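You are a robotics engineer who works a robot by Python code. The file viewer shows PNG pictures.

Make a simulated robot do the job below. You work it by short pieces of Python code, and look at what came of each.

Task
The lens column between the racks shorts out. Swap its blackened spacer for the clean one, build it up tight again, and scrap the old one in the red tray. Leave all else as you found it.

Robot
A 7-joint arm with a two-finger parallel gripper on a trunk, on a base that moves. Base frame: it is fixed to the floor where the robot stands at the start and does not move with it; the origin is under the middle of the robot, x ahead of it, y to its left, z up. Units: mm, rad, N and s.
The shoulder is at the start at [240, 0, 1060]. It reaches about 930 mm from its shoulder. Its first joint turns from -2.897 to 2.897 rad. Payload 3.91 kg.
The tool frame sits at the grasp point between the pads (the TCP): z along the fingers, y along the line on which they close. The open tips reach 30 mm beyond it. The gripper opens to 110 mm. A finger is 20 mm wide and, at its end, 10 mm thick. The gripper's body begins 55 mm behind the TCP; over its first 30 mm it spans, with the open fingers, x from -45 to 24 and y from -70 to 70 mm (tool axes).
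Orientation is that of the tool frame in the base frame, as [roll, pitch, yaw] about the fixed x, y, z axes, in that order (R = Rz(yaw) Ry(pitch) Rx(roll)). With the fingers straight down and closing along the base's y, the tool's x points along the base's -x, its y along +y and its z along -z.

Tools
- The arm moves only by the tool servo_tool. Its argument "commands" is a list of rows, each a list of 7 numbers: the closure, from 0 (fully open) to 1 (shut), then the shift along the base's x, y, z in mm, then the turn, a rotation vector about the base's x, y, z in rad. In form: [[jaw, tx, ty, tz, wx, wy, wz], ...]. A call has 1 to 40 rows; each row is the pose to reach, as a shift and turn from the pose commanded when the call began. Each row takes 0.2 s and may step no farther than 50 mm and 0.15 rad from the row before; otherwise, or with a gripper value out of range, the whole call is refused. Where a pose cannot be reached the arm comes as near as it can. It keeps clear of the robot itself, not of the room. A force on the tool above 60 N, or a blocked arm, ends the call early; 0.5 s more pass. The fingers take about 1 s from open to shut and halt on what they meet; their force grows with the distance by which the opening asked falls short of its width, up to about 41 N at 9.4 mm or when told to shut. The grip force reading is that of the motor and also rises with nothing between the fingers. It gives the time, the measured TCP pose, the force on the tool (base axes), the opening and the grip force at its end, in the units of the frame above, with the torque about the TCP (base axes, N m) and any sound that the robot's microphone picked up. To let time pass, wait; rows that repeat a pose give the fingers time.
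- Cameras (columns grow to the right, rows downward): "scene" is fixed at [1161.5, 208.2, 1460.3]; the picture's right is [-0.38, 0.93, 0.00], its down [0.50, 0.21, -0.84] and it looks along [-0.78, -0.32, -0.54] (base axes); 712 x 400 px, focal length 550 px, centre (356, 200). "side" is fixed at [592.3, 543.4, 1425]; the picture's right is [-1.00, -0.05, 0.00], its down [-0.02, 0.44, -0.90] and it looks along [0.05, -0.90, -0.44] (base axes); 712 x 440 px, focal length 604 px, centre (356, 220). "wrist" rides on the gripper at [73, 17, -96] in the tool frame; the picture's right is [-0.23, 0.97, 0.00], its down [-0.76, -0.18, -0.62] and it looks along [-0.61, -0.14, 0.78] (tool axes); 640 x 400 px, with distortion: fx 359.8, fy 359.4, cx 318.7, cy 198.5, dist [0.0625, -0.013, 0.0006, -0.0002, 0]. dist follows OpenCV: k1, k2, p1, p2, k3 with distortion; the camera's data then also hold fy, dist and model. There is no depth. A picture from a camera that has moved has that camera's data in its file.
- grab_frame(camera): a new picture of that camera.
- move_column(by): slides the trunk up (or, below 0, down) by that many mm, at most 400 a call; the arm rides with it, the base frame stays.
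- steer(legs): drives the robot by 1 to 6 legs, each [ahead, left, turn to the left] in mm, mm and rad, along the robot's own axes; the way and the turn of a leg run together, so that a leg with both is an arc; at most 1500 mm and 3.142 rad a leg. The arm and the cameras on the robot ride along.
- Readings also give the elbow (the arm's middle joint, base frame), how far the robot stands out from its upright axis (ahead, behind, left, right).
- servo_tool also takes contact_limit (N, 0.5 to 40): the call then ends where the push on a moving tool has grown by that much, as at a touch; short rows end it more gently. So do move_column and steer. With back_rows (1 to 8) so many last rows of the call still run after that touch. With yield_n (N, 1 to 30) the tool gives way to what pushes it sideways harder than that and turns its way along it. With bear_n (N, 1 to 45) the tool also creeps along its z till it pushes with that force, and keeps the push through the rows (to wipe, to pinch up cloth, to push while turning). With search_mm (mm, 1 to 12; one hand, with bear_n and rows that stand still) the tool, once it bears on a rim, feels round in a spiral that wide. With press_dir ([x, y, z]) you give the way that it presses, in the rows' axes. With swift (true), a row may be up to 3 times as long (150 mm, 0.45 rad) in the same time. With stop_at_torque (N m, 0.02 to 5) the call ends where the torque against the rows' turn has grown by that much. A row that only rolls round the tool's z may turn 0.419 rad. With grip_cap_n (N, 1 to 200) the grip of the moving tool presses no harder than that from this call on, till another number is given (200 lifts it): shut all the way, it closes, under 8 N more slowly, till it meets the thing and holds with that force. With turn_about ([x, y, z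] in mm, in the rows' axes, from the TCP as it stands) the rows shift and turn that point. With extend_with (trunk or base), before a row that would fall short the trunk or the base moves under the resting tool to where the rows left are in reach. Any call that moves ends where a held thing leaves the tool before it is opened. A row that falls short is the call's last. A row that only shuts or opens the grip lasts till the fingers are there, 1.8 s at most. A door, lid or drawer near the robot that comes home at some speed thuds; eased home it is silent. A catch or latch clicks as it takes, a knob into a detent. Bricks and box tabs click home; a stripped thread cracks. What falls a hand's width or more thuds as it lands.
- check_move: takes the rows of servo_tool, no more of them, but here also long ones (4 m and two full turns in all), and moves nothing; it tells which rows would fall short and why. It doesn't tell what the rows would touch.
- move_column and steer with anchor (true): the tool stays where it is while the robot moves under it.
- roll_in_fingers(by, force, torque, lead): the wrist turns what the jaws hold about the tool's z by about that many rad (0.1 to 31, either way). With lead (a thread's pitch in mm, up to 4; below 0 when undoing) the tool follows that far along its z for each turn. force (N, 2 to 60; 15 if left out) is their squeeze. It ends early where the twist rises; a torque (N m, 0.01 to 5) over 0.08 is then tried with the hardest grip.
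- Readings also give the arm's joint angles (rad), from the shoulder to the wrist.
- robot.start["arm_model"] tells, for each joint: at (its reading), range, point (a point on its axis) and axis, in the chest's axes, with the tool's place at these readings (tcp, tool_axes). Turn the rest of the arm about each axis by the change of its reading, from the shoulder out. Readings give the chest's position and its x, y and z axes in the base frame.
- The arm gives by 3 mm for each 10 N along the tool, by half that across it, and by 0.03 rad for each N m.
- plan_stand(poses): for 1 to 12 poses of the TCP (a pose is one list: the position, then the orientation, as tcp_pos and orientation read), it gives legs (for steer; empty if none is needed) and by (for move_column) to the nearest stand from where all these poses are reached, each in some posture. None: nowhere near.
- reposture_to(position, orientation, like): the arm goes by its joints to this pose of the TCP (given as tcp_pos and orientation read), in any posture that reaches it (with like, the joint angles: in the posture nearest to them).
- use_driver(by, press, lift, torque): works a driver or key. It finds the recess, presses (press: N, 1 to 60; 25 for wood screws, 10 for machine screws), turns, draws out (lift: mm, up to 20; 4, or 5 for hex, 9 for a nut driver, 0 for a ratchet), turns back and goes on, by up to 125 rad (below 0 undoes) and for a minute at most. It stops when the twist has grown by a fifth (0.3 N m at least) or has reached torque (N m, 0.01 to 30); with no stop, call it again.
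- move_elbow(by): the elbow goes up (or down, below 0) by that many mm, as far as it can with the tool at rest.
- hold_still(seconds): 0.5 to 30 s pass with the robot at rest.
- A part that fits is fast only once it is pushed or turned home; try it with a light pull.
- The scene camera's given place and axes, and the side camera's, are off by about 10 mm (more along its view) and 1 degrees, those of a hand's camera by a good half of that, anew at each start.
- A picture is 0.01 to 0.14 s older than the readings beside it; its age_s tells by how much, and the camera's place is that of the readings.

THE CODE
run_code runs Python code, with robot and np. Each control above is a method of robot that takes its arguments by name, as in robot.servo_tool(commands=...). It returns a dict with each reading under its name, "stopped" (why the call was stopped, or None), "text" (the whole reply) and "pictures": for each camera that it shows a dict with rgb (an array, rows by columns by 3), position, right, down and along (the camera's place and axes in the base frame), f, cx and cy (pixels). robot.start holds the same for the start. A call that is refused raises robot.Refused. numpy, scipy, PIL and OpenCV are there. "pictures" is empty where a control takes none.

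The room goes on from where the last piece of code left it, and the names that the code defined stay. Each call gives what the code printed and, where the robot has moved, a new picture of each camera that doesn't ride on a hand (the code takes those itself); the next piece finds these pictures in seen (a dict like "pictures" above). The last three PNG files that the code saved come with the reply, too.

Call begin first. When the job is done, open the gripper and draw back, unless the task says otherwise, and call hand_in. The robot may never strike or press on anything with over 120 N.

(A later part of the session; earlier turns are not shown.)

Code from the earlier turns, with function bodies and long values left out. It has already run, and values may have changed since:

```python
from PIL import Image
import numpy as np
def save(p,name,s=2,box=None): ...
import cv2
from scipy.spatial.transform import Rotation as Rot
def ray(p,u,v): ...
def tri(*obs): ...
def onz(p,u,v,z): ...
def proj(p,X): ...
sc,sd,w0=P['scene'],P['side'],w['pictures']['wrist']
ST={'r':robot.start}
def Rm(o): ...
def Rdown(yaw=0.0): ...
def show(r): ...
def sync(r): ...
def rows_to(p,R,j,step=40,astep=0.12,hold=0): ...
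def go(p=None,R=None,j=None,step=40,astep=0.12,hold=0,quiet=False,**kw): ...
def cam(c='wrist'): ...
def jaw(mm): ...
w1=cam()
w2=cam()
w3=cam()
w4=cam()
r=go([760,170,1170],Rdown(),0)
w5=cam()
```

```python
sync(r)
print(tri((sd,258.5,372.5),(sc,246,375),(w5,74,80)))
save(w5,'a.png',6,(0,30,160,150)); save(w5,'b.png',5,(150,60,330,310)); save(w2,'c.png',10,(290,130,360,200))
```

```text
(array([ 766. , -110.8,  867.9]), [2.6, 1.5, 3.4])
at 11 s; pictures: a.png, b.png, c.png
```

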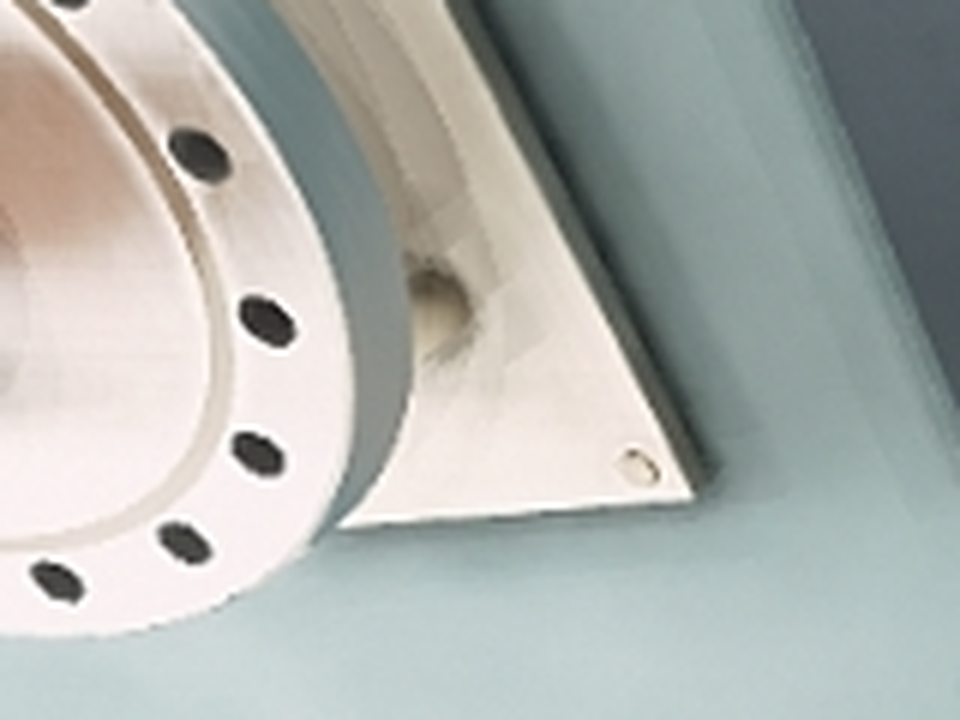

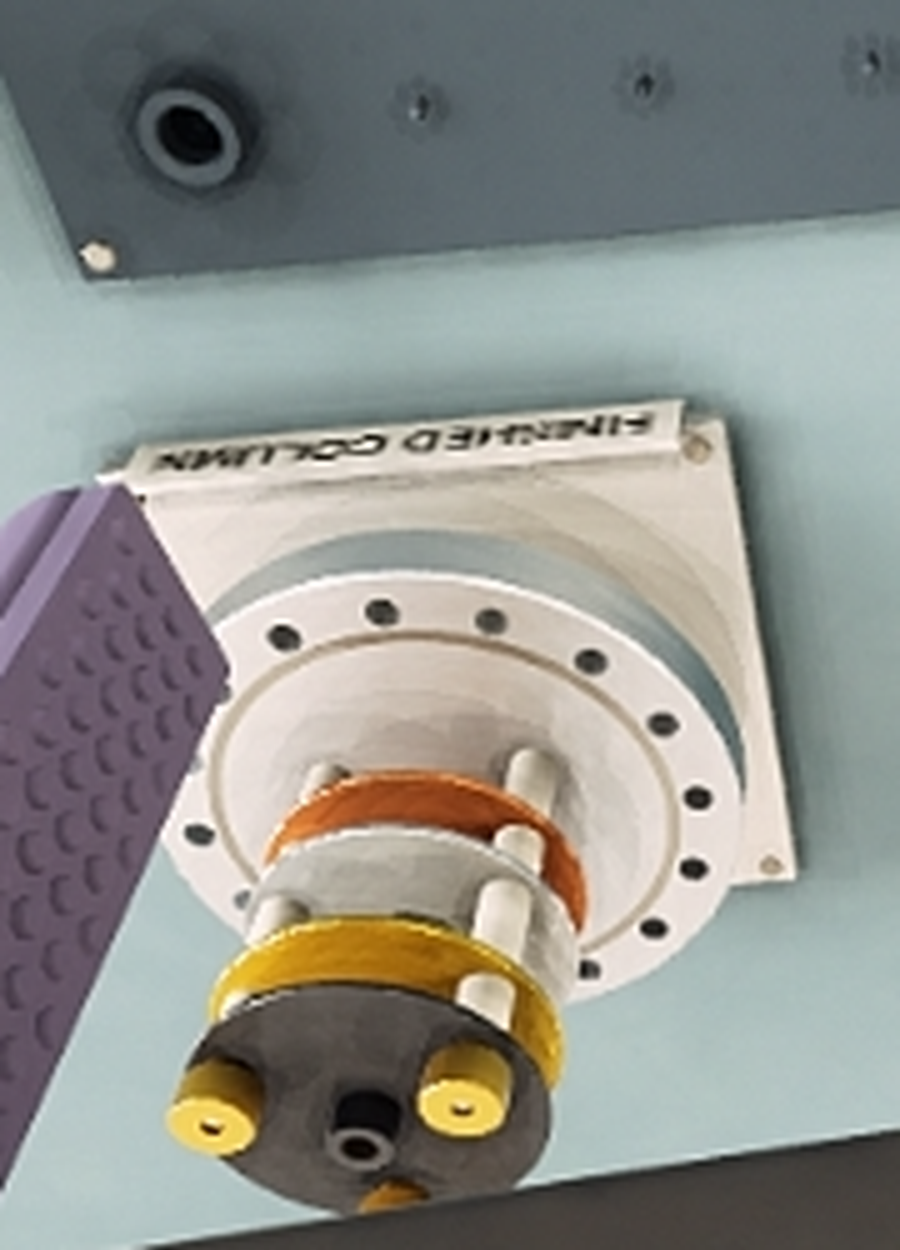

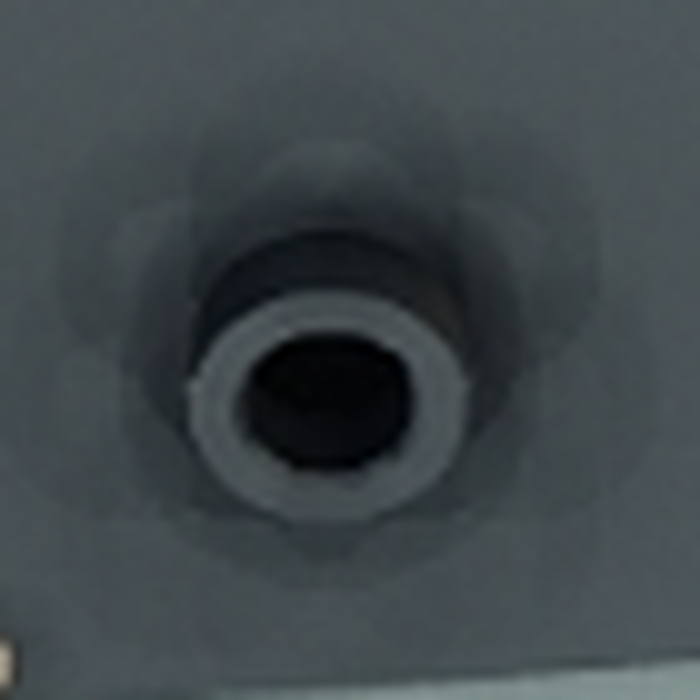

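```python
r=go([740,60,1100],Rdown(),0)
r=robot.move_column(by=90);print(r['text']);sync(r)
def Rtilt(yaw,t): # tool tilted by t toward the camera's looking side
    return Rdown(yaw)*Rot.from_euler('y',-t)
Rv=Rtilt(-np.pi/2,np.radians(35));print(Rv.as_matrix().round(2))
r=go([766,0,1080],Rdown(-np.pi/2),0)
print(robot.check_move(commands=rows_to([766,-20,945],Rv,0))['text'])
```

```text
t 11.9 p [739.8, 60.2, 1102.8] o [-3.142, 0.003, -3.14] F [0.1, 0.3, 0.4] T [0.03, 0.02, -0.01] open 110.0 gf 0.0 stop None
clock: 13.6
tcp_pos: [739.8, 59.6, 1190.0]
orientation: [-3.14, 0.003, 3.141]
contact_force: [0.1, 0.3, 0.0]
ft_torque: [0.01, 0.0, 0.0]
opening: 110.0
gripper_force: 0.0
joint angles: [0.752, 1.995, -1.333, 1.564, -1.14, 1.787, -2.229]
elbow: [499.6, -197.0, 1301.9]
trunk travel left (down, up): [-665.0, 17.0]
robot x, y, heading: [1.6, 0.5, 0.001]
stands out: [790.0, 340.0, 340.0, 340.0]
chest position: [140.6, -0.7, 1147.1]
chest axes: [[1.0, 0.0, -0.0001], [0.0, 1.0, 0.0], [0.0001, 0.0, 1.0]]
[[-0.    1.    0.  ]
 [ 0.82  0.   -0.57]
 [-0.57 -0.   -0.82]]
t 16.9 p [766.3, -1.1, 1081.6] o [-3.138, -0.001, 1.57] F [-0.6, 0.3, 0.4] T [0.02, 0.02, 0.0] open 110.0 gf 0.1 stop None
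every row is in reach
at 17 s; pictures: scene, side
```

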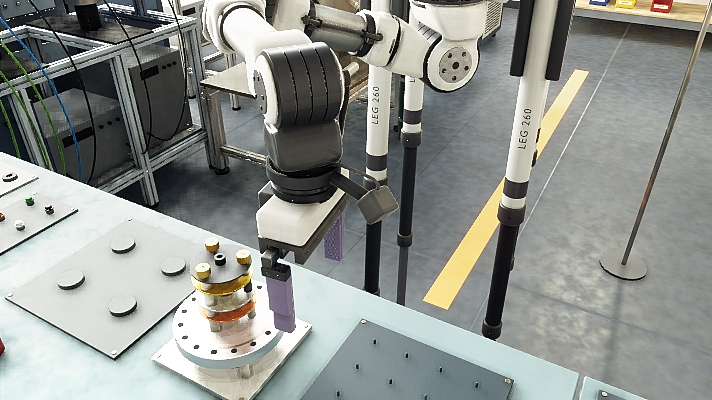

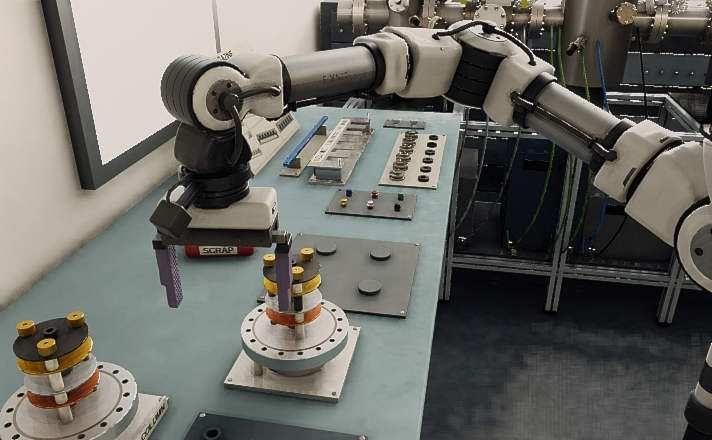

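```python
r=go([760,-10,1040],Rv,0)
w6=cam();save(w6,'a.png',2)
r=go([760,-20,945],Rv,0,step=25)
w7=cam();save(w7,'b.png',2)
```

```text
t 18.4 p [760.3, -10.7, 1043.0] o [3.14, 0.615, 1.568] F [-0.8, -0.5, 0.3] T [0.0, 0.0, 0.01] open 110.0 gf 0.0 stop None
t 19.6 p [758.8, -19.9, 945.4] o [3.14, 0.615, 1.568] F [0.5, 0.7, 0.7] T [0.0, -0.01, 0.02] open 110.0 gf 0.1 stop None
at 20 s; pictures: scene, side, a.png, b.png
```

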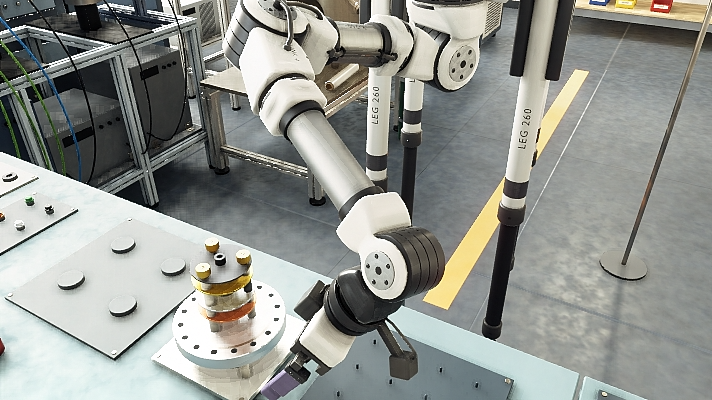

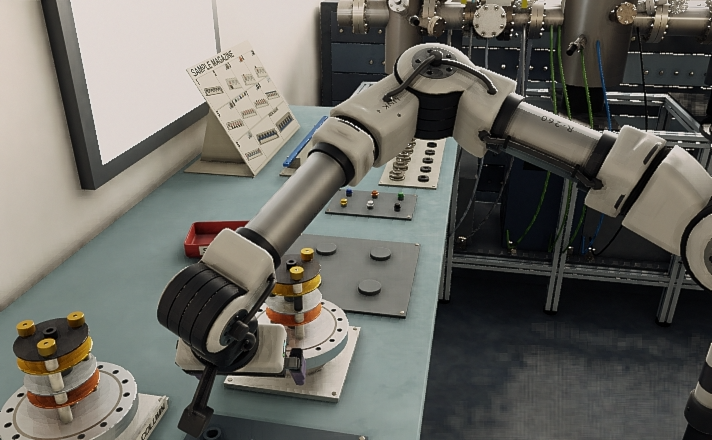

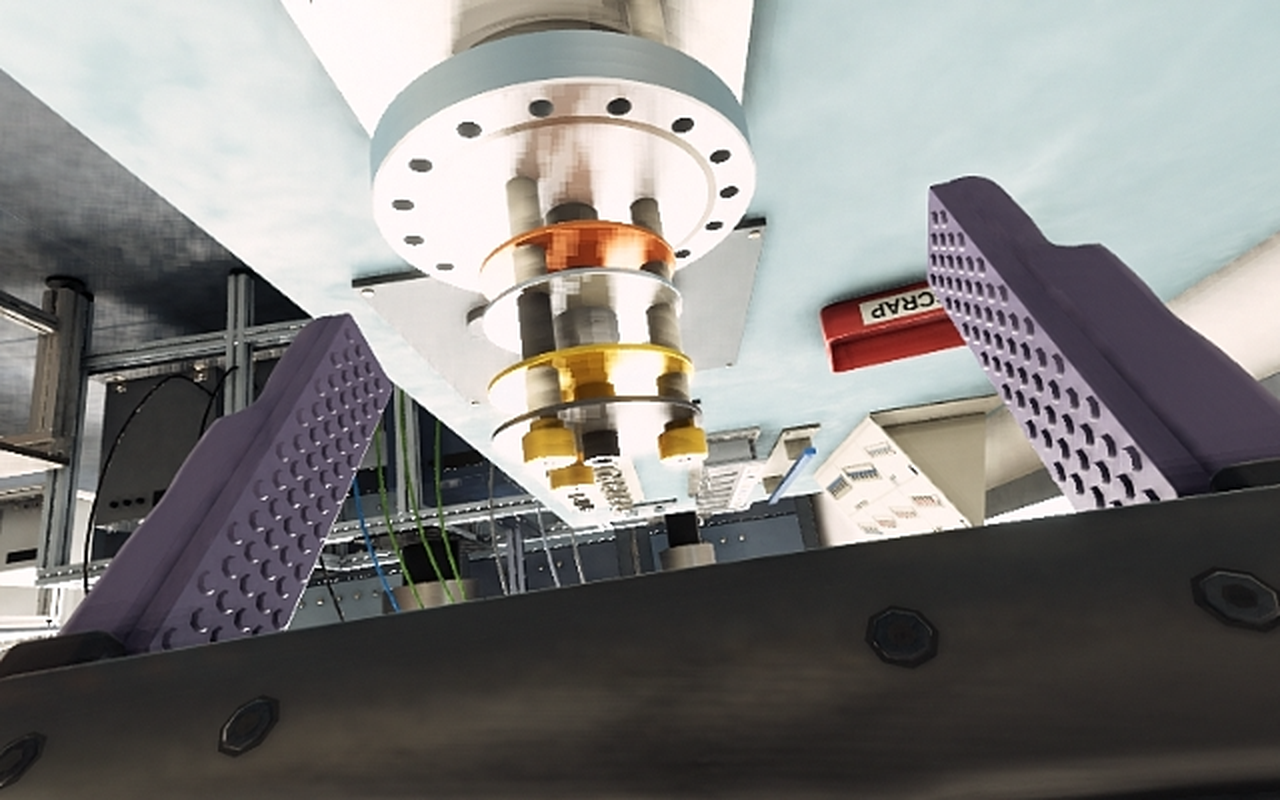

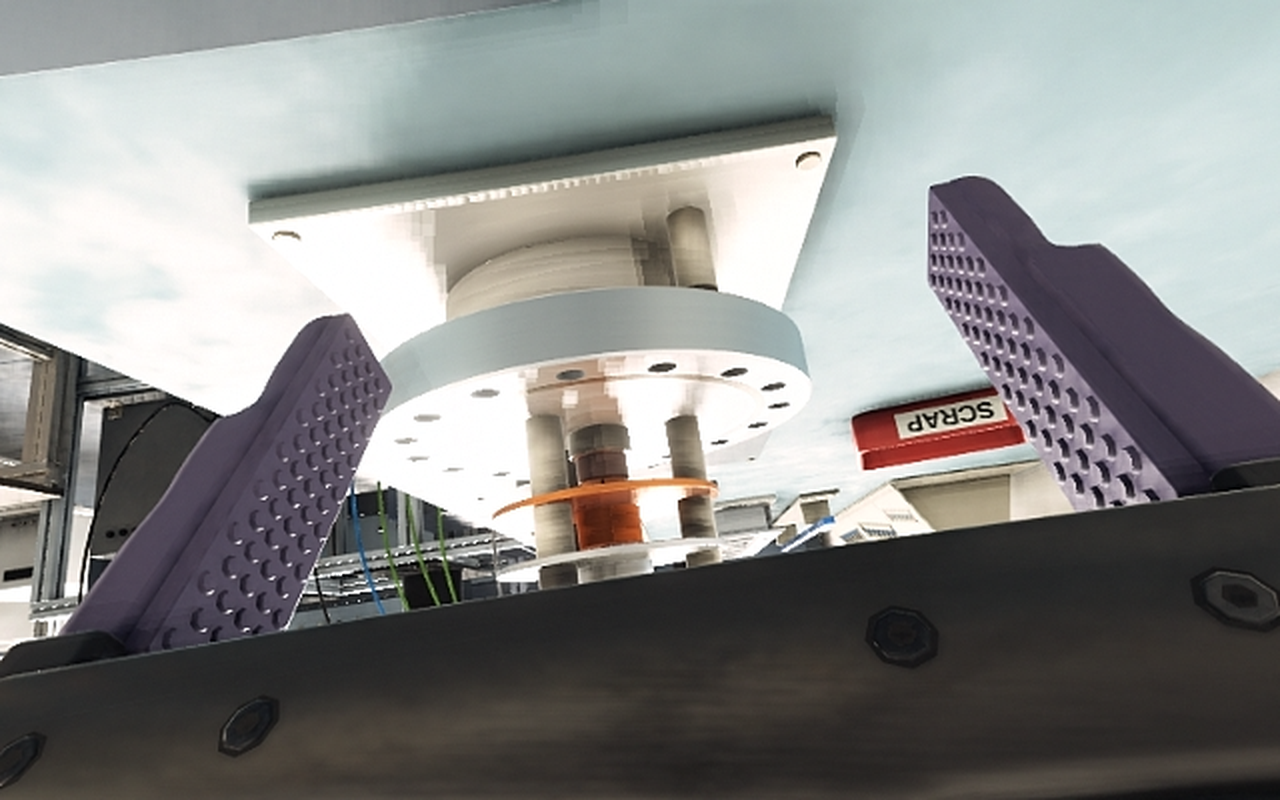

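```python
def save180(p,name,s,box):
    im=Image.fromarray(p['rgb']).crop(box);im=im.resize((int(im.width*s),int(im.height*s)),Image.LANCZOS).rotate(180);im.save(name)
save180(w7,'a.png',10,(290,80,410,190)); save180(w6,'b.png',7,(220,70,380,250))
print(tri((w7,343.5,105),(sd,258.5,374.5)))
```

```text
(array([ 767.1, -123.4,  854.8]), [0.5, 0.5])
at 20 s; pictures: a.png, b.png
```

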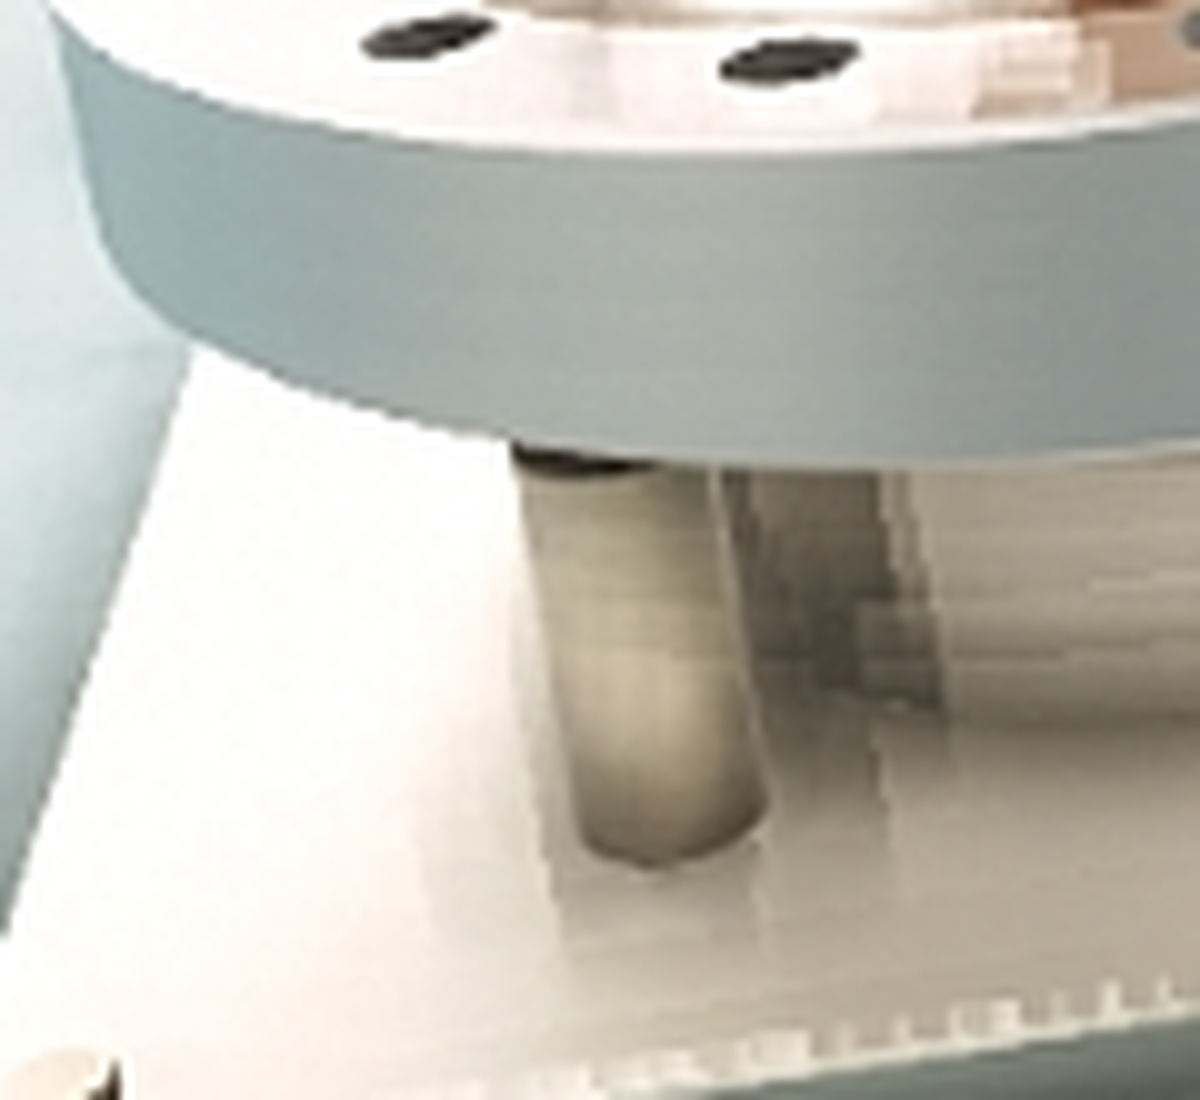

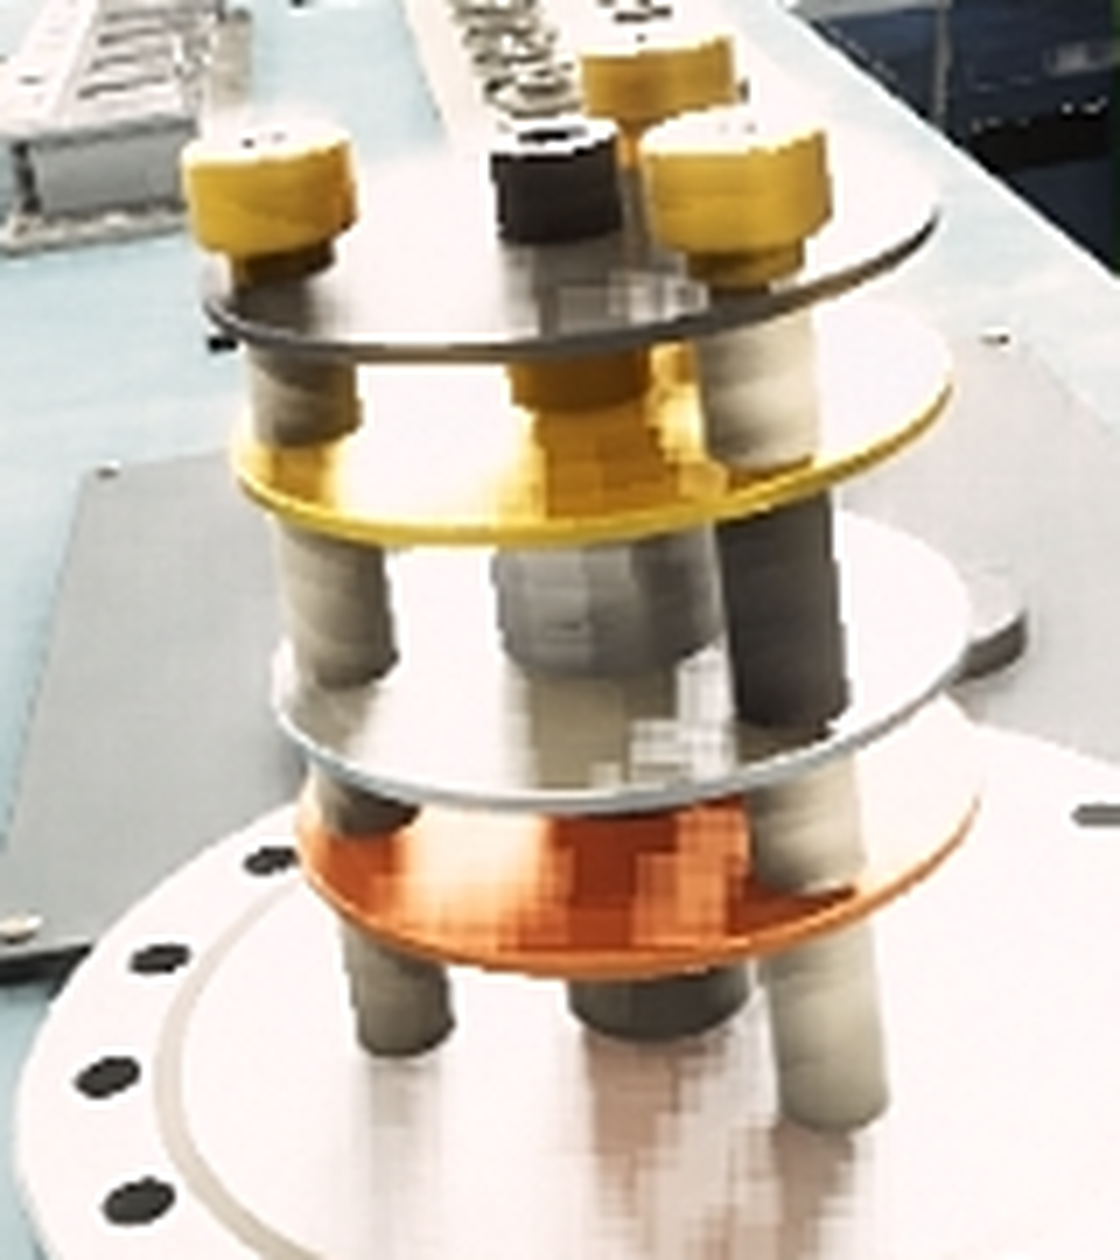

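```python
V={}
def snap(name=None):
    g=robot.grab_frame(camera='wrist');p=g['pictures']['wrist']
    p['tcp']=np.array(ST['r']['tcp_pos']);p['ori']=np.array(ST['r']['orientation']);p['open']=ST['r']['opening']
    if name: V[name]=p
    return p
for n,p in zip('0 1 2 3 4 5 6 7'.split(),[w0,w1,w2,w3,w4,w5,w6,w7]): V['w'+n]=p
C0=np.array([718,-161,0.])
r=go([760,-10,1060],Rv,0)
r=go([740,-40,1110],Rdown(-np.pi/2),0)
def viewpose(yaw,back,z,tilt=0,side=0):
    d=np.array([np.cos(yaw),np.sin(yaw),0]);s=np.array([-np.sin(yaw),np.cos(yaw),0])
    return C0-d*back+s*side+[0,0,z],Rtilt(yaw,tilt)
ims=[]
for i,(yaw,back,z,tilt) in enumerate([(-90,70,1090,0),(-135,70,1090,0),(-180,70,1090,0),(-135,30,1110,-15),(-90,10,1090,-20),(-45,70,1090,0),(0,70,1090,0),(0,10,1090,-20),(-45,110,1080,15)]):
    p,R=viewpose(np.radians(yaw),back,z,np.radians(tilt))
    t=robot.check_move(commands=rows_to(p,R,0))['text']
    if 'every row' not in t: print(i,t);continue
    r=go(p,R,0,hold=2);ims.append(snap('c%d'%i)['rgb'])
def grid(ims,name,nc=3,s=1):
    h,w=ims[0].shape[:2];nr=(len(ims)+nc-1)//nc;G=np.zeros((nr*h,nc*w,3),np.uint8)
    for i,m in enumerate(ims):G[i//nc*h:i//nc*h+h,i%nc*w:i%nc*w+w]=m
    im=Image.fromarray(G)
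    if s!=1: im=im.resize((int(im.width*s),int(im.height*s)),Image.LANCZOS)
    im.save(name)
grid(ims,'a.png');print(r['text'])
```

```text
t 20.7 p [758.3, -10.3, 1062.1] o [3.14, 0.611, 1.569] F [-0.5, 0.4, -0.6] T [-0.01, -0.02, 0.01] open 110.0 gf 0.0 stop None
t 22.5 p [738.7, -40.7, 1112.5] o [3.14, 0.004, 1.574] F [-0.2, 0.2, -0.9] T [-0.05, 0.0, -0.02] open 110.0 gf 0.1 stop None
t 23.4 p [717.4, -91.1, 1092.4] o [3.14, 0.005, 1.574] F [0.3, -0.9, 0.6] T [0.03, 0.02, 0.02] open 110.0 gf 0.1 stop None
t 25.3 p [767.7, -111.7, 1091.9] o [3.139, -0.001, 0.782] F [-0.1, -0.1, -0.8] T [-0.02, -0.05, -0.01] open 110.0 gf 0.1 stop None
t 27.1 p [787.4, -162.2, 1091.2] o [-3.141, 0.0, -0.001] F [0.4, 0.1, 0.2] T [0.0, 0.01, -0.02] open 110.0 gf 0.0 stop None
t 29.1 p [739.3, -138.5, 1110.7] o [3.138, -0.256, 0.785] F [0.6, -0.1, -0.6] T [0.0, 0.01, 0.01] open 110.0 gf 0.1 stop None
t 31.0 p [718.8, -152.2, 1092.1] o [3.138, -0.35, 1.57] F [0.7, 0.4, 0.8] T [0.0, 0.02, 0.02] open 110.0 gf 0.0 stop None
t 33.1 p [668.9, -111.6, 1091.9] o [-3.141, 0.001, 2.357] F [0.7, 0.0, 0.2] T [0.03, -0.04, -0.02] open 110.0 gf 0.2 stop None
t 35.0 p [648.1, -161.5, 1092.4] o [3.134, 0.004, 3.141] F [1.3, 1.1, -0.5] T [-0.02, 0.03, 0.03] open 110.0 gf 0.0 stop None
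t 36.2 p [708.3, -159.3, 1093.4] o [-3.141, -0.348, 3.139] F [0.0, -0.2, 0.7] T [0.01, 0.0, -0.02] open 110.0 gf 0.0 stop None
t 38.6 p [640.5, -85.6, 1081.4] o [3.138, 0.262, 2.353] F [0.4, 1.0, 0.1] T [0.0, -0.02, 0.01] open 110.0 gf 0.1 stop None
clock: 38.6
tcp_pos: [640.5, -85.6, 1081.4]
orientation: [3.138, 0.262, 2.353]
contact_force: [0.4, 1.0, 0.1]
mean force: [-0.39, 0.38, -0.15]
ft_torque: [0.0, -0.02, 0.01]
opening: 110.0
gripper_force: 0.1
joint angles: [1.311, 1.936, -1.356, 2.203, -1.414, 1.555, -1.424]
elbow: [356.4, -314.4, 1283.5]
joints allow a turn about the tool's z of: [1.571, -1.571]
trunk travel left (down, up): [-665.0, 17.0]
robot x, y, heading: [1.6, 0.5, 0.001]
stands out: [699.0, 340.0, 340.0, 389.0]
chest position: [139.8, -0.6, 1147.2]
chest axes: [[1.0, 0.0, 0.0], [0.0, 1.0, 0.0], [0.0, 0.0, 1.0]]
at 39 s; pictures: scene, side, a.png
```

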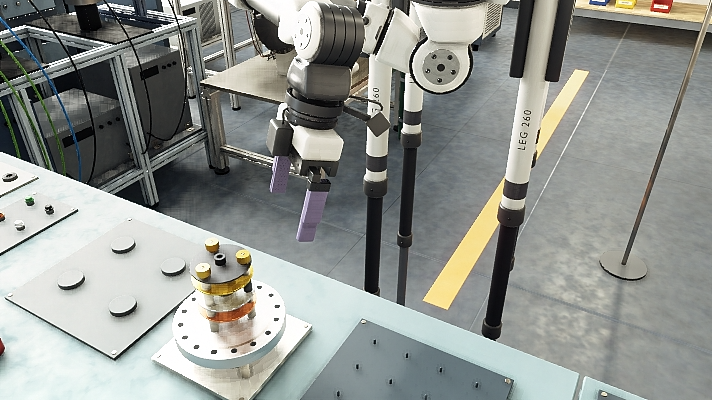

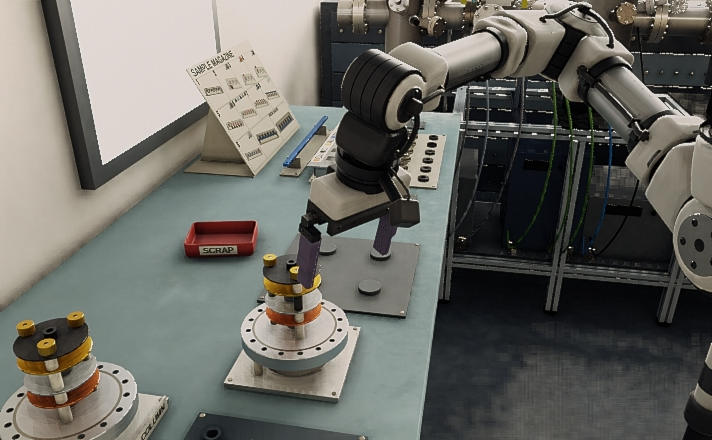

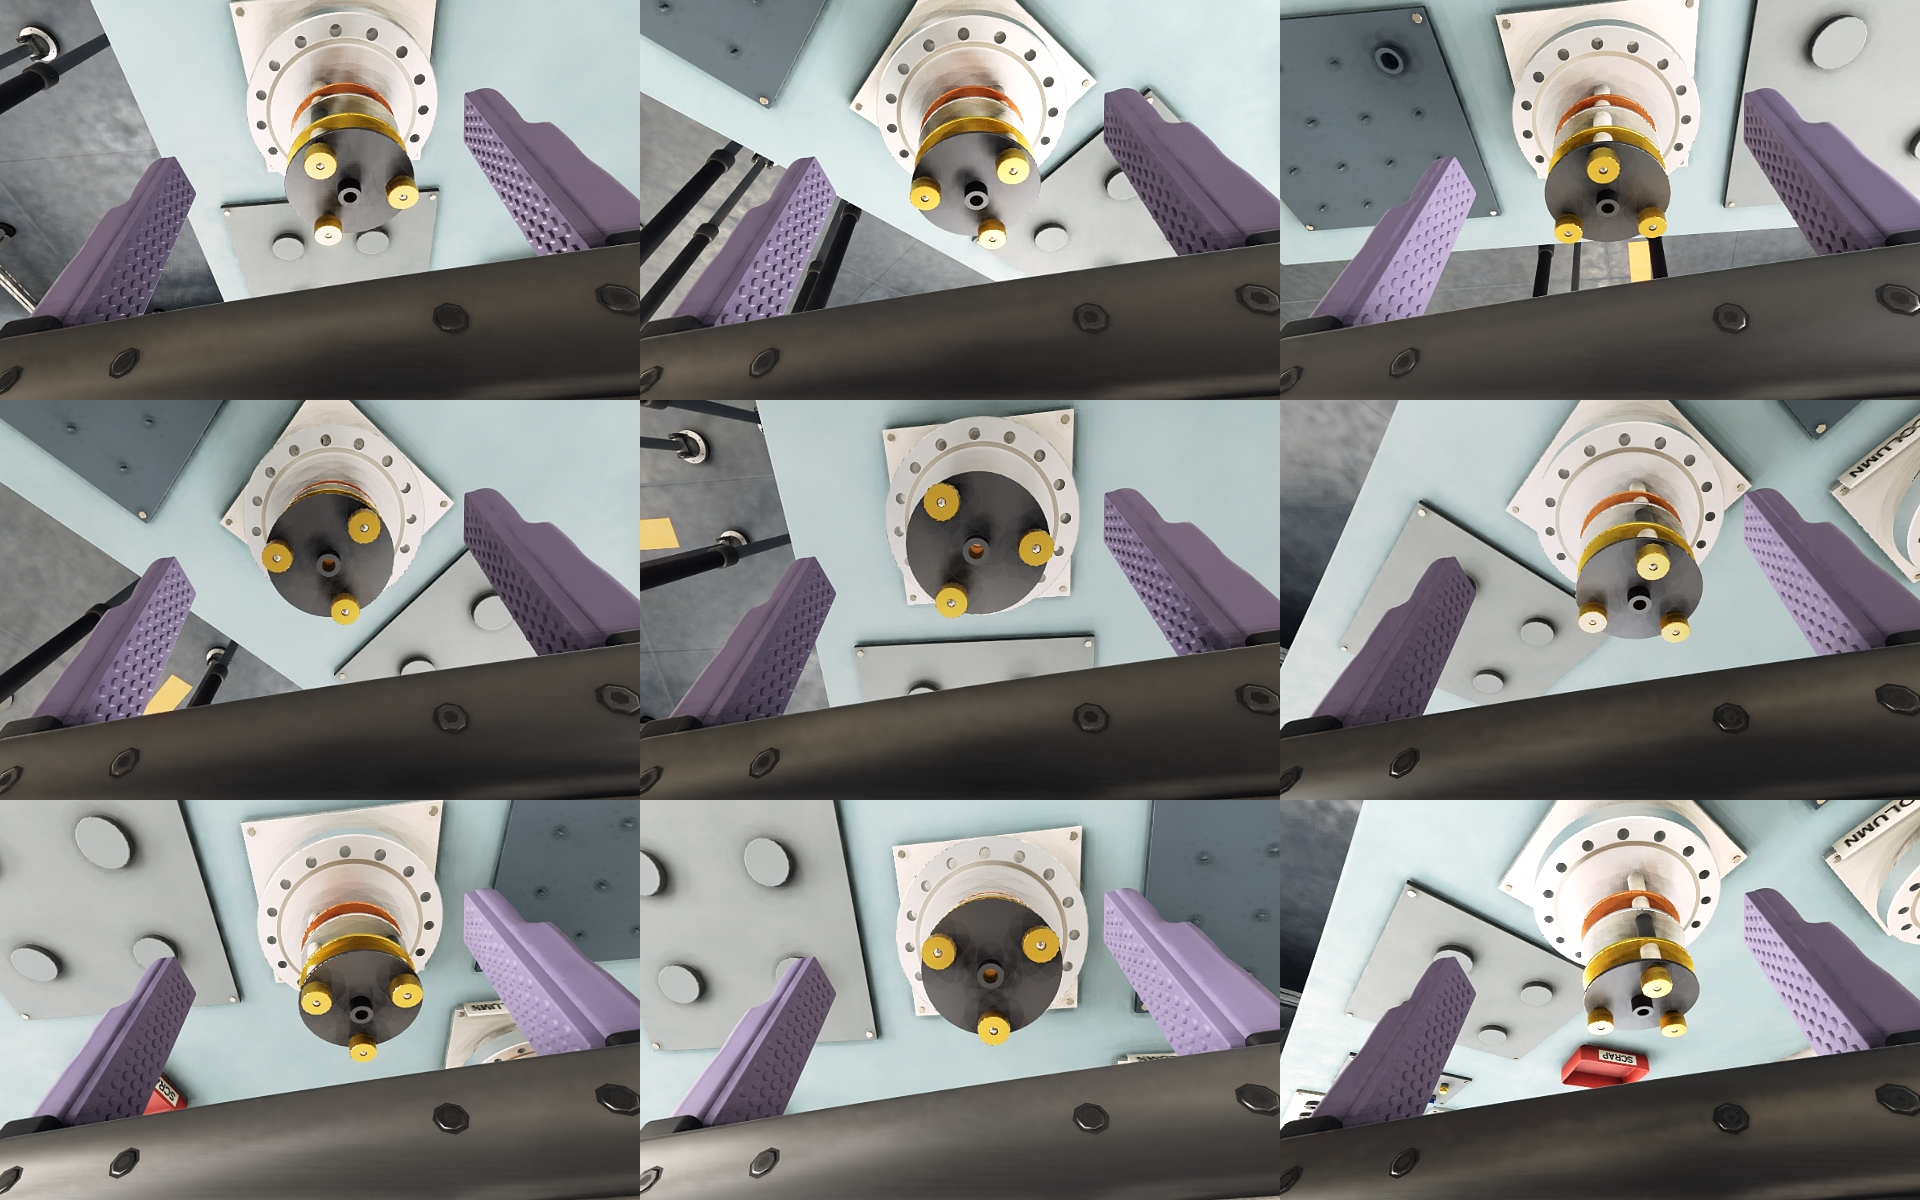

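```python
from scipy.optimize import least_squares
from scipy import ndimage as ndi
# A: nut at +y (over black spacer), B: nut at -y, C: nut at +x, H hub
man={'c0':dict(A=(320,166),B=(328,235),C=(402,196),H=(350,197)),
'c1':dict(A=(285,199),B=(353,239),C=(372,170),H=(336,201)),
'c2':dict(A=(289,233),B=(372,227),C=(323,170),H=(328,208)),
'c3':dict(A=(276,158),B=(345,212),C=(365,128),H=(329,166)),
'c4':dict(A=(301,102),B=(311,203),C=(396,149),H=(336,149)),
'c5':dict(A=(373,167),B=(312,223),C=(395,232),H=(359,204)),
'c6':dict(A=(407,195),B=(316,202),C=(363,253),H=(361,215)),
'c7':dict(A=(401,145),B=(298,152),C=(353,231),H=(350,175)),
'c8':dict(A=(378,187),B=(320,228),C=(394,230),H=(363,212))}
def corr(p,d):
    q=dict(p);M=np.stack([p['right'],p['down'],p['along']],1);U,_,Vt=np.linalg.svd(M);M=U@Vt
    q['position']=p['position']+M@d[:3];M2=M@Rot.from_rotvec(d[3:6]).as_matrix()
    q['right'],q['down'],q['along']=M2.T;return q
def ba(obs,X0,d0=np.zeros(6),pv=False):
    names=sorted(X0);vs=sorted(obs)
    def f(x):
        d=x[:6];X=dict(zip(names,x[6:6+3*len(names)].reshape(-1,3)));out=[]
        for i,v in enumerate(vs):
            q=corr(V[v],d)
            for k,uv in obs[v].items(): out+=list(proj(q,X[k])-uv)
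        return np.array(out)
    s=least_squares(f,np.r_[d0,np.concatenate([X0[n] for n in names])],loss='soft_l1',x_scale='jac')
    return s.x[:6],dict(zip(names,s.x[6:].reshape(-1,3))),s.fun
X0={k:tri(*[(V[v],*man[v][k]) for v in man])[0] for k in 'ABCH'};print(X0)
D,X,res=ba(man,X0);print(D.round(4),{k:v.round(1) for k,v in X.items()},res.std());print(res.reshape(9,-1).round(1))
```

```text
{'A': array([ 709.7, -124.5, 1023.9]), 'B': array([ 702.9, -176.8, 1023.9]), 'C': array([ 751.5, -156.6, 1023.6]), 'H': array([ 721.3, -152.5, 1020.2])}
[-3.4084 -3.2164  1.2065 -0.0174  0.0196  0.0347] {'A': array([ 711.3, -124.8, 1025.5]), 'B': array([ 702.9, -176.3, 1025.7]), 'C': array([ 751.9, -157.3, 1026.2]), 'H': array([ 722. , -152.8, 1022.3])} 1.3510439821358224
[[ 2.2 -0.1  0.3 -0.2  2.4  0.2  0.8 -0. ]
 [-1.1 -1.5 -2.2 -1.5  0.5 -0.2 -0.8 -1.4]
 [-2.5 -0.2 -1.4 -1.2 -1.3  0.2 -1.9 -0.4]
 [ 1.6  0.9  1.2  0.7  1.   0.   0.7  0.2]
 [-1.1  2.1 -1.6  1.7 -0.9  0.9 -1.6  4.2]
 [ 1.7  0.1  0.6 -0.3  1.  -0.3  1.   1.1]
 [-0.3 -0.9  0.   0.5 -0.3 -1.2 -0.1 -1.3]
 [ 0.2 -1.4 -0.4 -0.8  1.4 -2.   0.4 -0.8]
 [ 0.   3.9  0.2  2.4 -0.6  1.6 -0.3  2.5]]
at 39 s; pictures: none, as the robot has not moved
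```

```python
def projN(p,X):
    d=np.atleast_2d(X)-p['position'];z=d@p['along'];x=d@p['right']/z;y=d@p['down']/z
    if 'dist' in p:
        k1,k2,p1,p2,k3=p['dist'];r=x*x+y*y;g=1+k1*r+k2*r*r
        x,y=x*g+2*p1*x*y+p2*(r+2*x*x),y*g+p1*(r+2*y*y)+2*p2*x*y
    return np.stack([p['f']*x+p['cx'],p.get('fy',p['f'])*y+p['cy']],1)
def gray(p): return p['rgb'].astype(float).mean(2)
def samp(G,uv): return ndi.map_coordinates(G,[uv[:,1],uv[:,0]],order=1,mode='nearest')
best=[]
Q={v:corr(V[v],D) for v in man};Gs={v:ndi.gaussian_filter(gray(V[v]),1.5) for v in man}
for z in np.arange(905,935,1.5):
  for rad in np.arange(60,70,1):
    for ph in np.radians(np.arange(0,22.5,1)):
        a=ph+np.arange(16)*np.pi/8;Pn=np.stack([722+rad*np.cos(a),-152.8+rad*np.sin(a),np.full(16,z)],1)
        best.append((sum(samp(Gs[v],projN(Q[v],Pn)).mean() for v in man),z,rad,np.degrees(ph)))
best.sort();print(np.array(best[:5]).round(1))
```

```text
[[1264.7  923.    63.    12. ]
 [1269.6  921.5   63.    12. ]
 [1269.9  923.    63.    13. ]
 [1272.3  923.    62.    12. ]
 [1273.   923.    64.    12. ]]
at 39 s; pictures: none, as the robot has not moved
```

```python
def circ(c,r,n=48):
    a=np.arange(n)*2*np.pi/n;return np.array(c,float)+np.stack([r*np.cos(a),r*np.sin(a),0*a],1)
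def fitcircle(q,c,r,pol=1,w=1.5,img=None,n=48,it=3,freer=False):
    """horizontal circle; pol=+1 outside brighter, -1 inside brighter, 0 any (colour). returns centre (same z), r, rms(mm), inlier share"""
    c=np.array(c,float);a=np.arange(n)*2*np.pi/n;U=np.stack([np.cos(a),np.sin(a),0*a],1)
    I=q['rgb'].astype(float) if img is None else img[...,None]
    for k in range(it):
        ww=w if k==0 else max(w*0.6,0.8)
        t=np.linspace(-ww,ww,25);Pn=c+(r+t)[None,:,None]*U[:,None,:];uv=projN(q,Pn.reshape(-1,3))
        S=np.stack([samp(I[...,ch],uv).reshape(n,-1) for ch in range(I.shape[2])],2)
        g=ndi.gaussian_filter1d(S,2.0,axis=1,order=1,mode='nearest')
        g=np.linalg.norm(g,axis=2) if pol==0 else pol*g.mean(2)
        i=g.argmax(1);st=g.max(1);ok=(i>0)&(i<24)&(st>0.25*np.percentile(st,75))
        ii=np.clip(i,1,23);ar=np.arange(n);y0,y1,y2=g[ar,ii-1],g[ar,ii],g[ar,ii+1]
        e=t[ii]+np.clip(0.5*(y0-y2)/(y0-2*y1+y2-1e-9),-1,1)*(t[1]-t[0])
        if ok.sum()<8: return c,r,9,0
        A=np.c_[U[ok,:2],np.ones(ok.sum())];b=e[ok];W=np.ones(len(b))
        for _ in range(8):
            s=np.linalg.lstsq(A*W[:,None],b*W,rcond=None)[0];rs=b-A@s;W=1/np.sqrt(1+(rs/0.15)**2)
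        c[:2]+=s[:2];r=r+s[2]
    inl=np.abs(rs)<0.35
    return c,r,float(np.sqrt((rs[inl]**2).mean())) if inl.any() else 9,inl.sum()/n
def draw(q,items,s=3,box=None):
    im=cv2.resize(q['rgb'],None,fx=s,fy=s,interpolation=cv2.INTER_CUBIC).copy()
    for Pn,col in items:
        for u,v in projN(q,Pn): 
            if abs(u)<5000 and abs(v)<5000: cv2.circle(im,(int(round((u+.5)*s-.5)),int(round((v+.5)*s-.5))),1,col,-1)
    if box: im=im[box[1]*s:box[3]*s,box[0]*s:box[2]*s]
    return im
HX={'h%d'%i:np.array([722+63*np.cos(a),-152.8+63*np.sin(a),923]) for i,a in enumerate(np.radians(12)+np.arange(16)*np.pi/8)}
obs={};ims=[]
for v in man:
    q=Q[v];obs[v]={};it=[]
    for k,c in HX.items():
        cc,rr,rms,sh=fitcircle(q,c,3.8,1,2.2)
        if sh>0.8 and 3.3<rr<4.6: obs[v][k]=proj(q,cc);it.append((circ(cc,rr,16),(255,0,0)))
    for k in 'ABC':
        c=onz(q,*man[v][k],X[k][2]);cc,rr,rms,sh=fitcircle(q,c,1.8,1,0.9)
        obs[v][k]=np.array(man[v][k],float)
        it.append((circ(cc,rr,10),(0,0,255)))
    c=onz(q,*man[v]['H'],X['H'][2]);cc,rr,rms,sh=fitcircle(q,c,3.8,0,1.2);print(v,len(obs[v]),rr,sh)
    obs[v]['H']=proj(q,cc);it.append((circ(cc,rr,16),(0,255,0)))
    ims.append(draw(q,it,3,(230,0,450,260)))
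grid(ims,'a.png')
```

```text
c0 11 3.970161230219222 1.0
c1 9 3.950610363613853 0.9583333333333334
c2 7 3.965260898263739 1.0
c3 10 3.894327737611718 1.0
c4 7 3.9771519714654993 0.9583333333333334
c5 10 3.9590665345372216 1.0
c6 10 4.0147823693267135 1.0
c7 7 3.971604886245319 1.0
c8 5 3.9259727724093016 0.9583333333333334
at 39 s; pictures: none, as the robot has not moved
```

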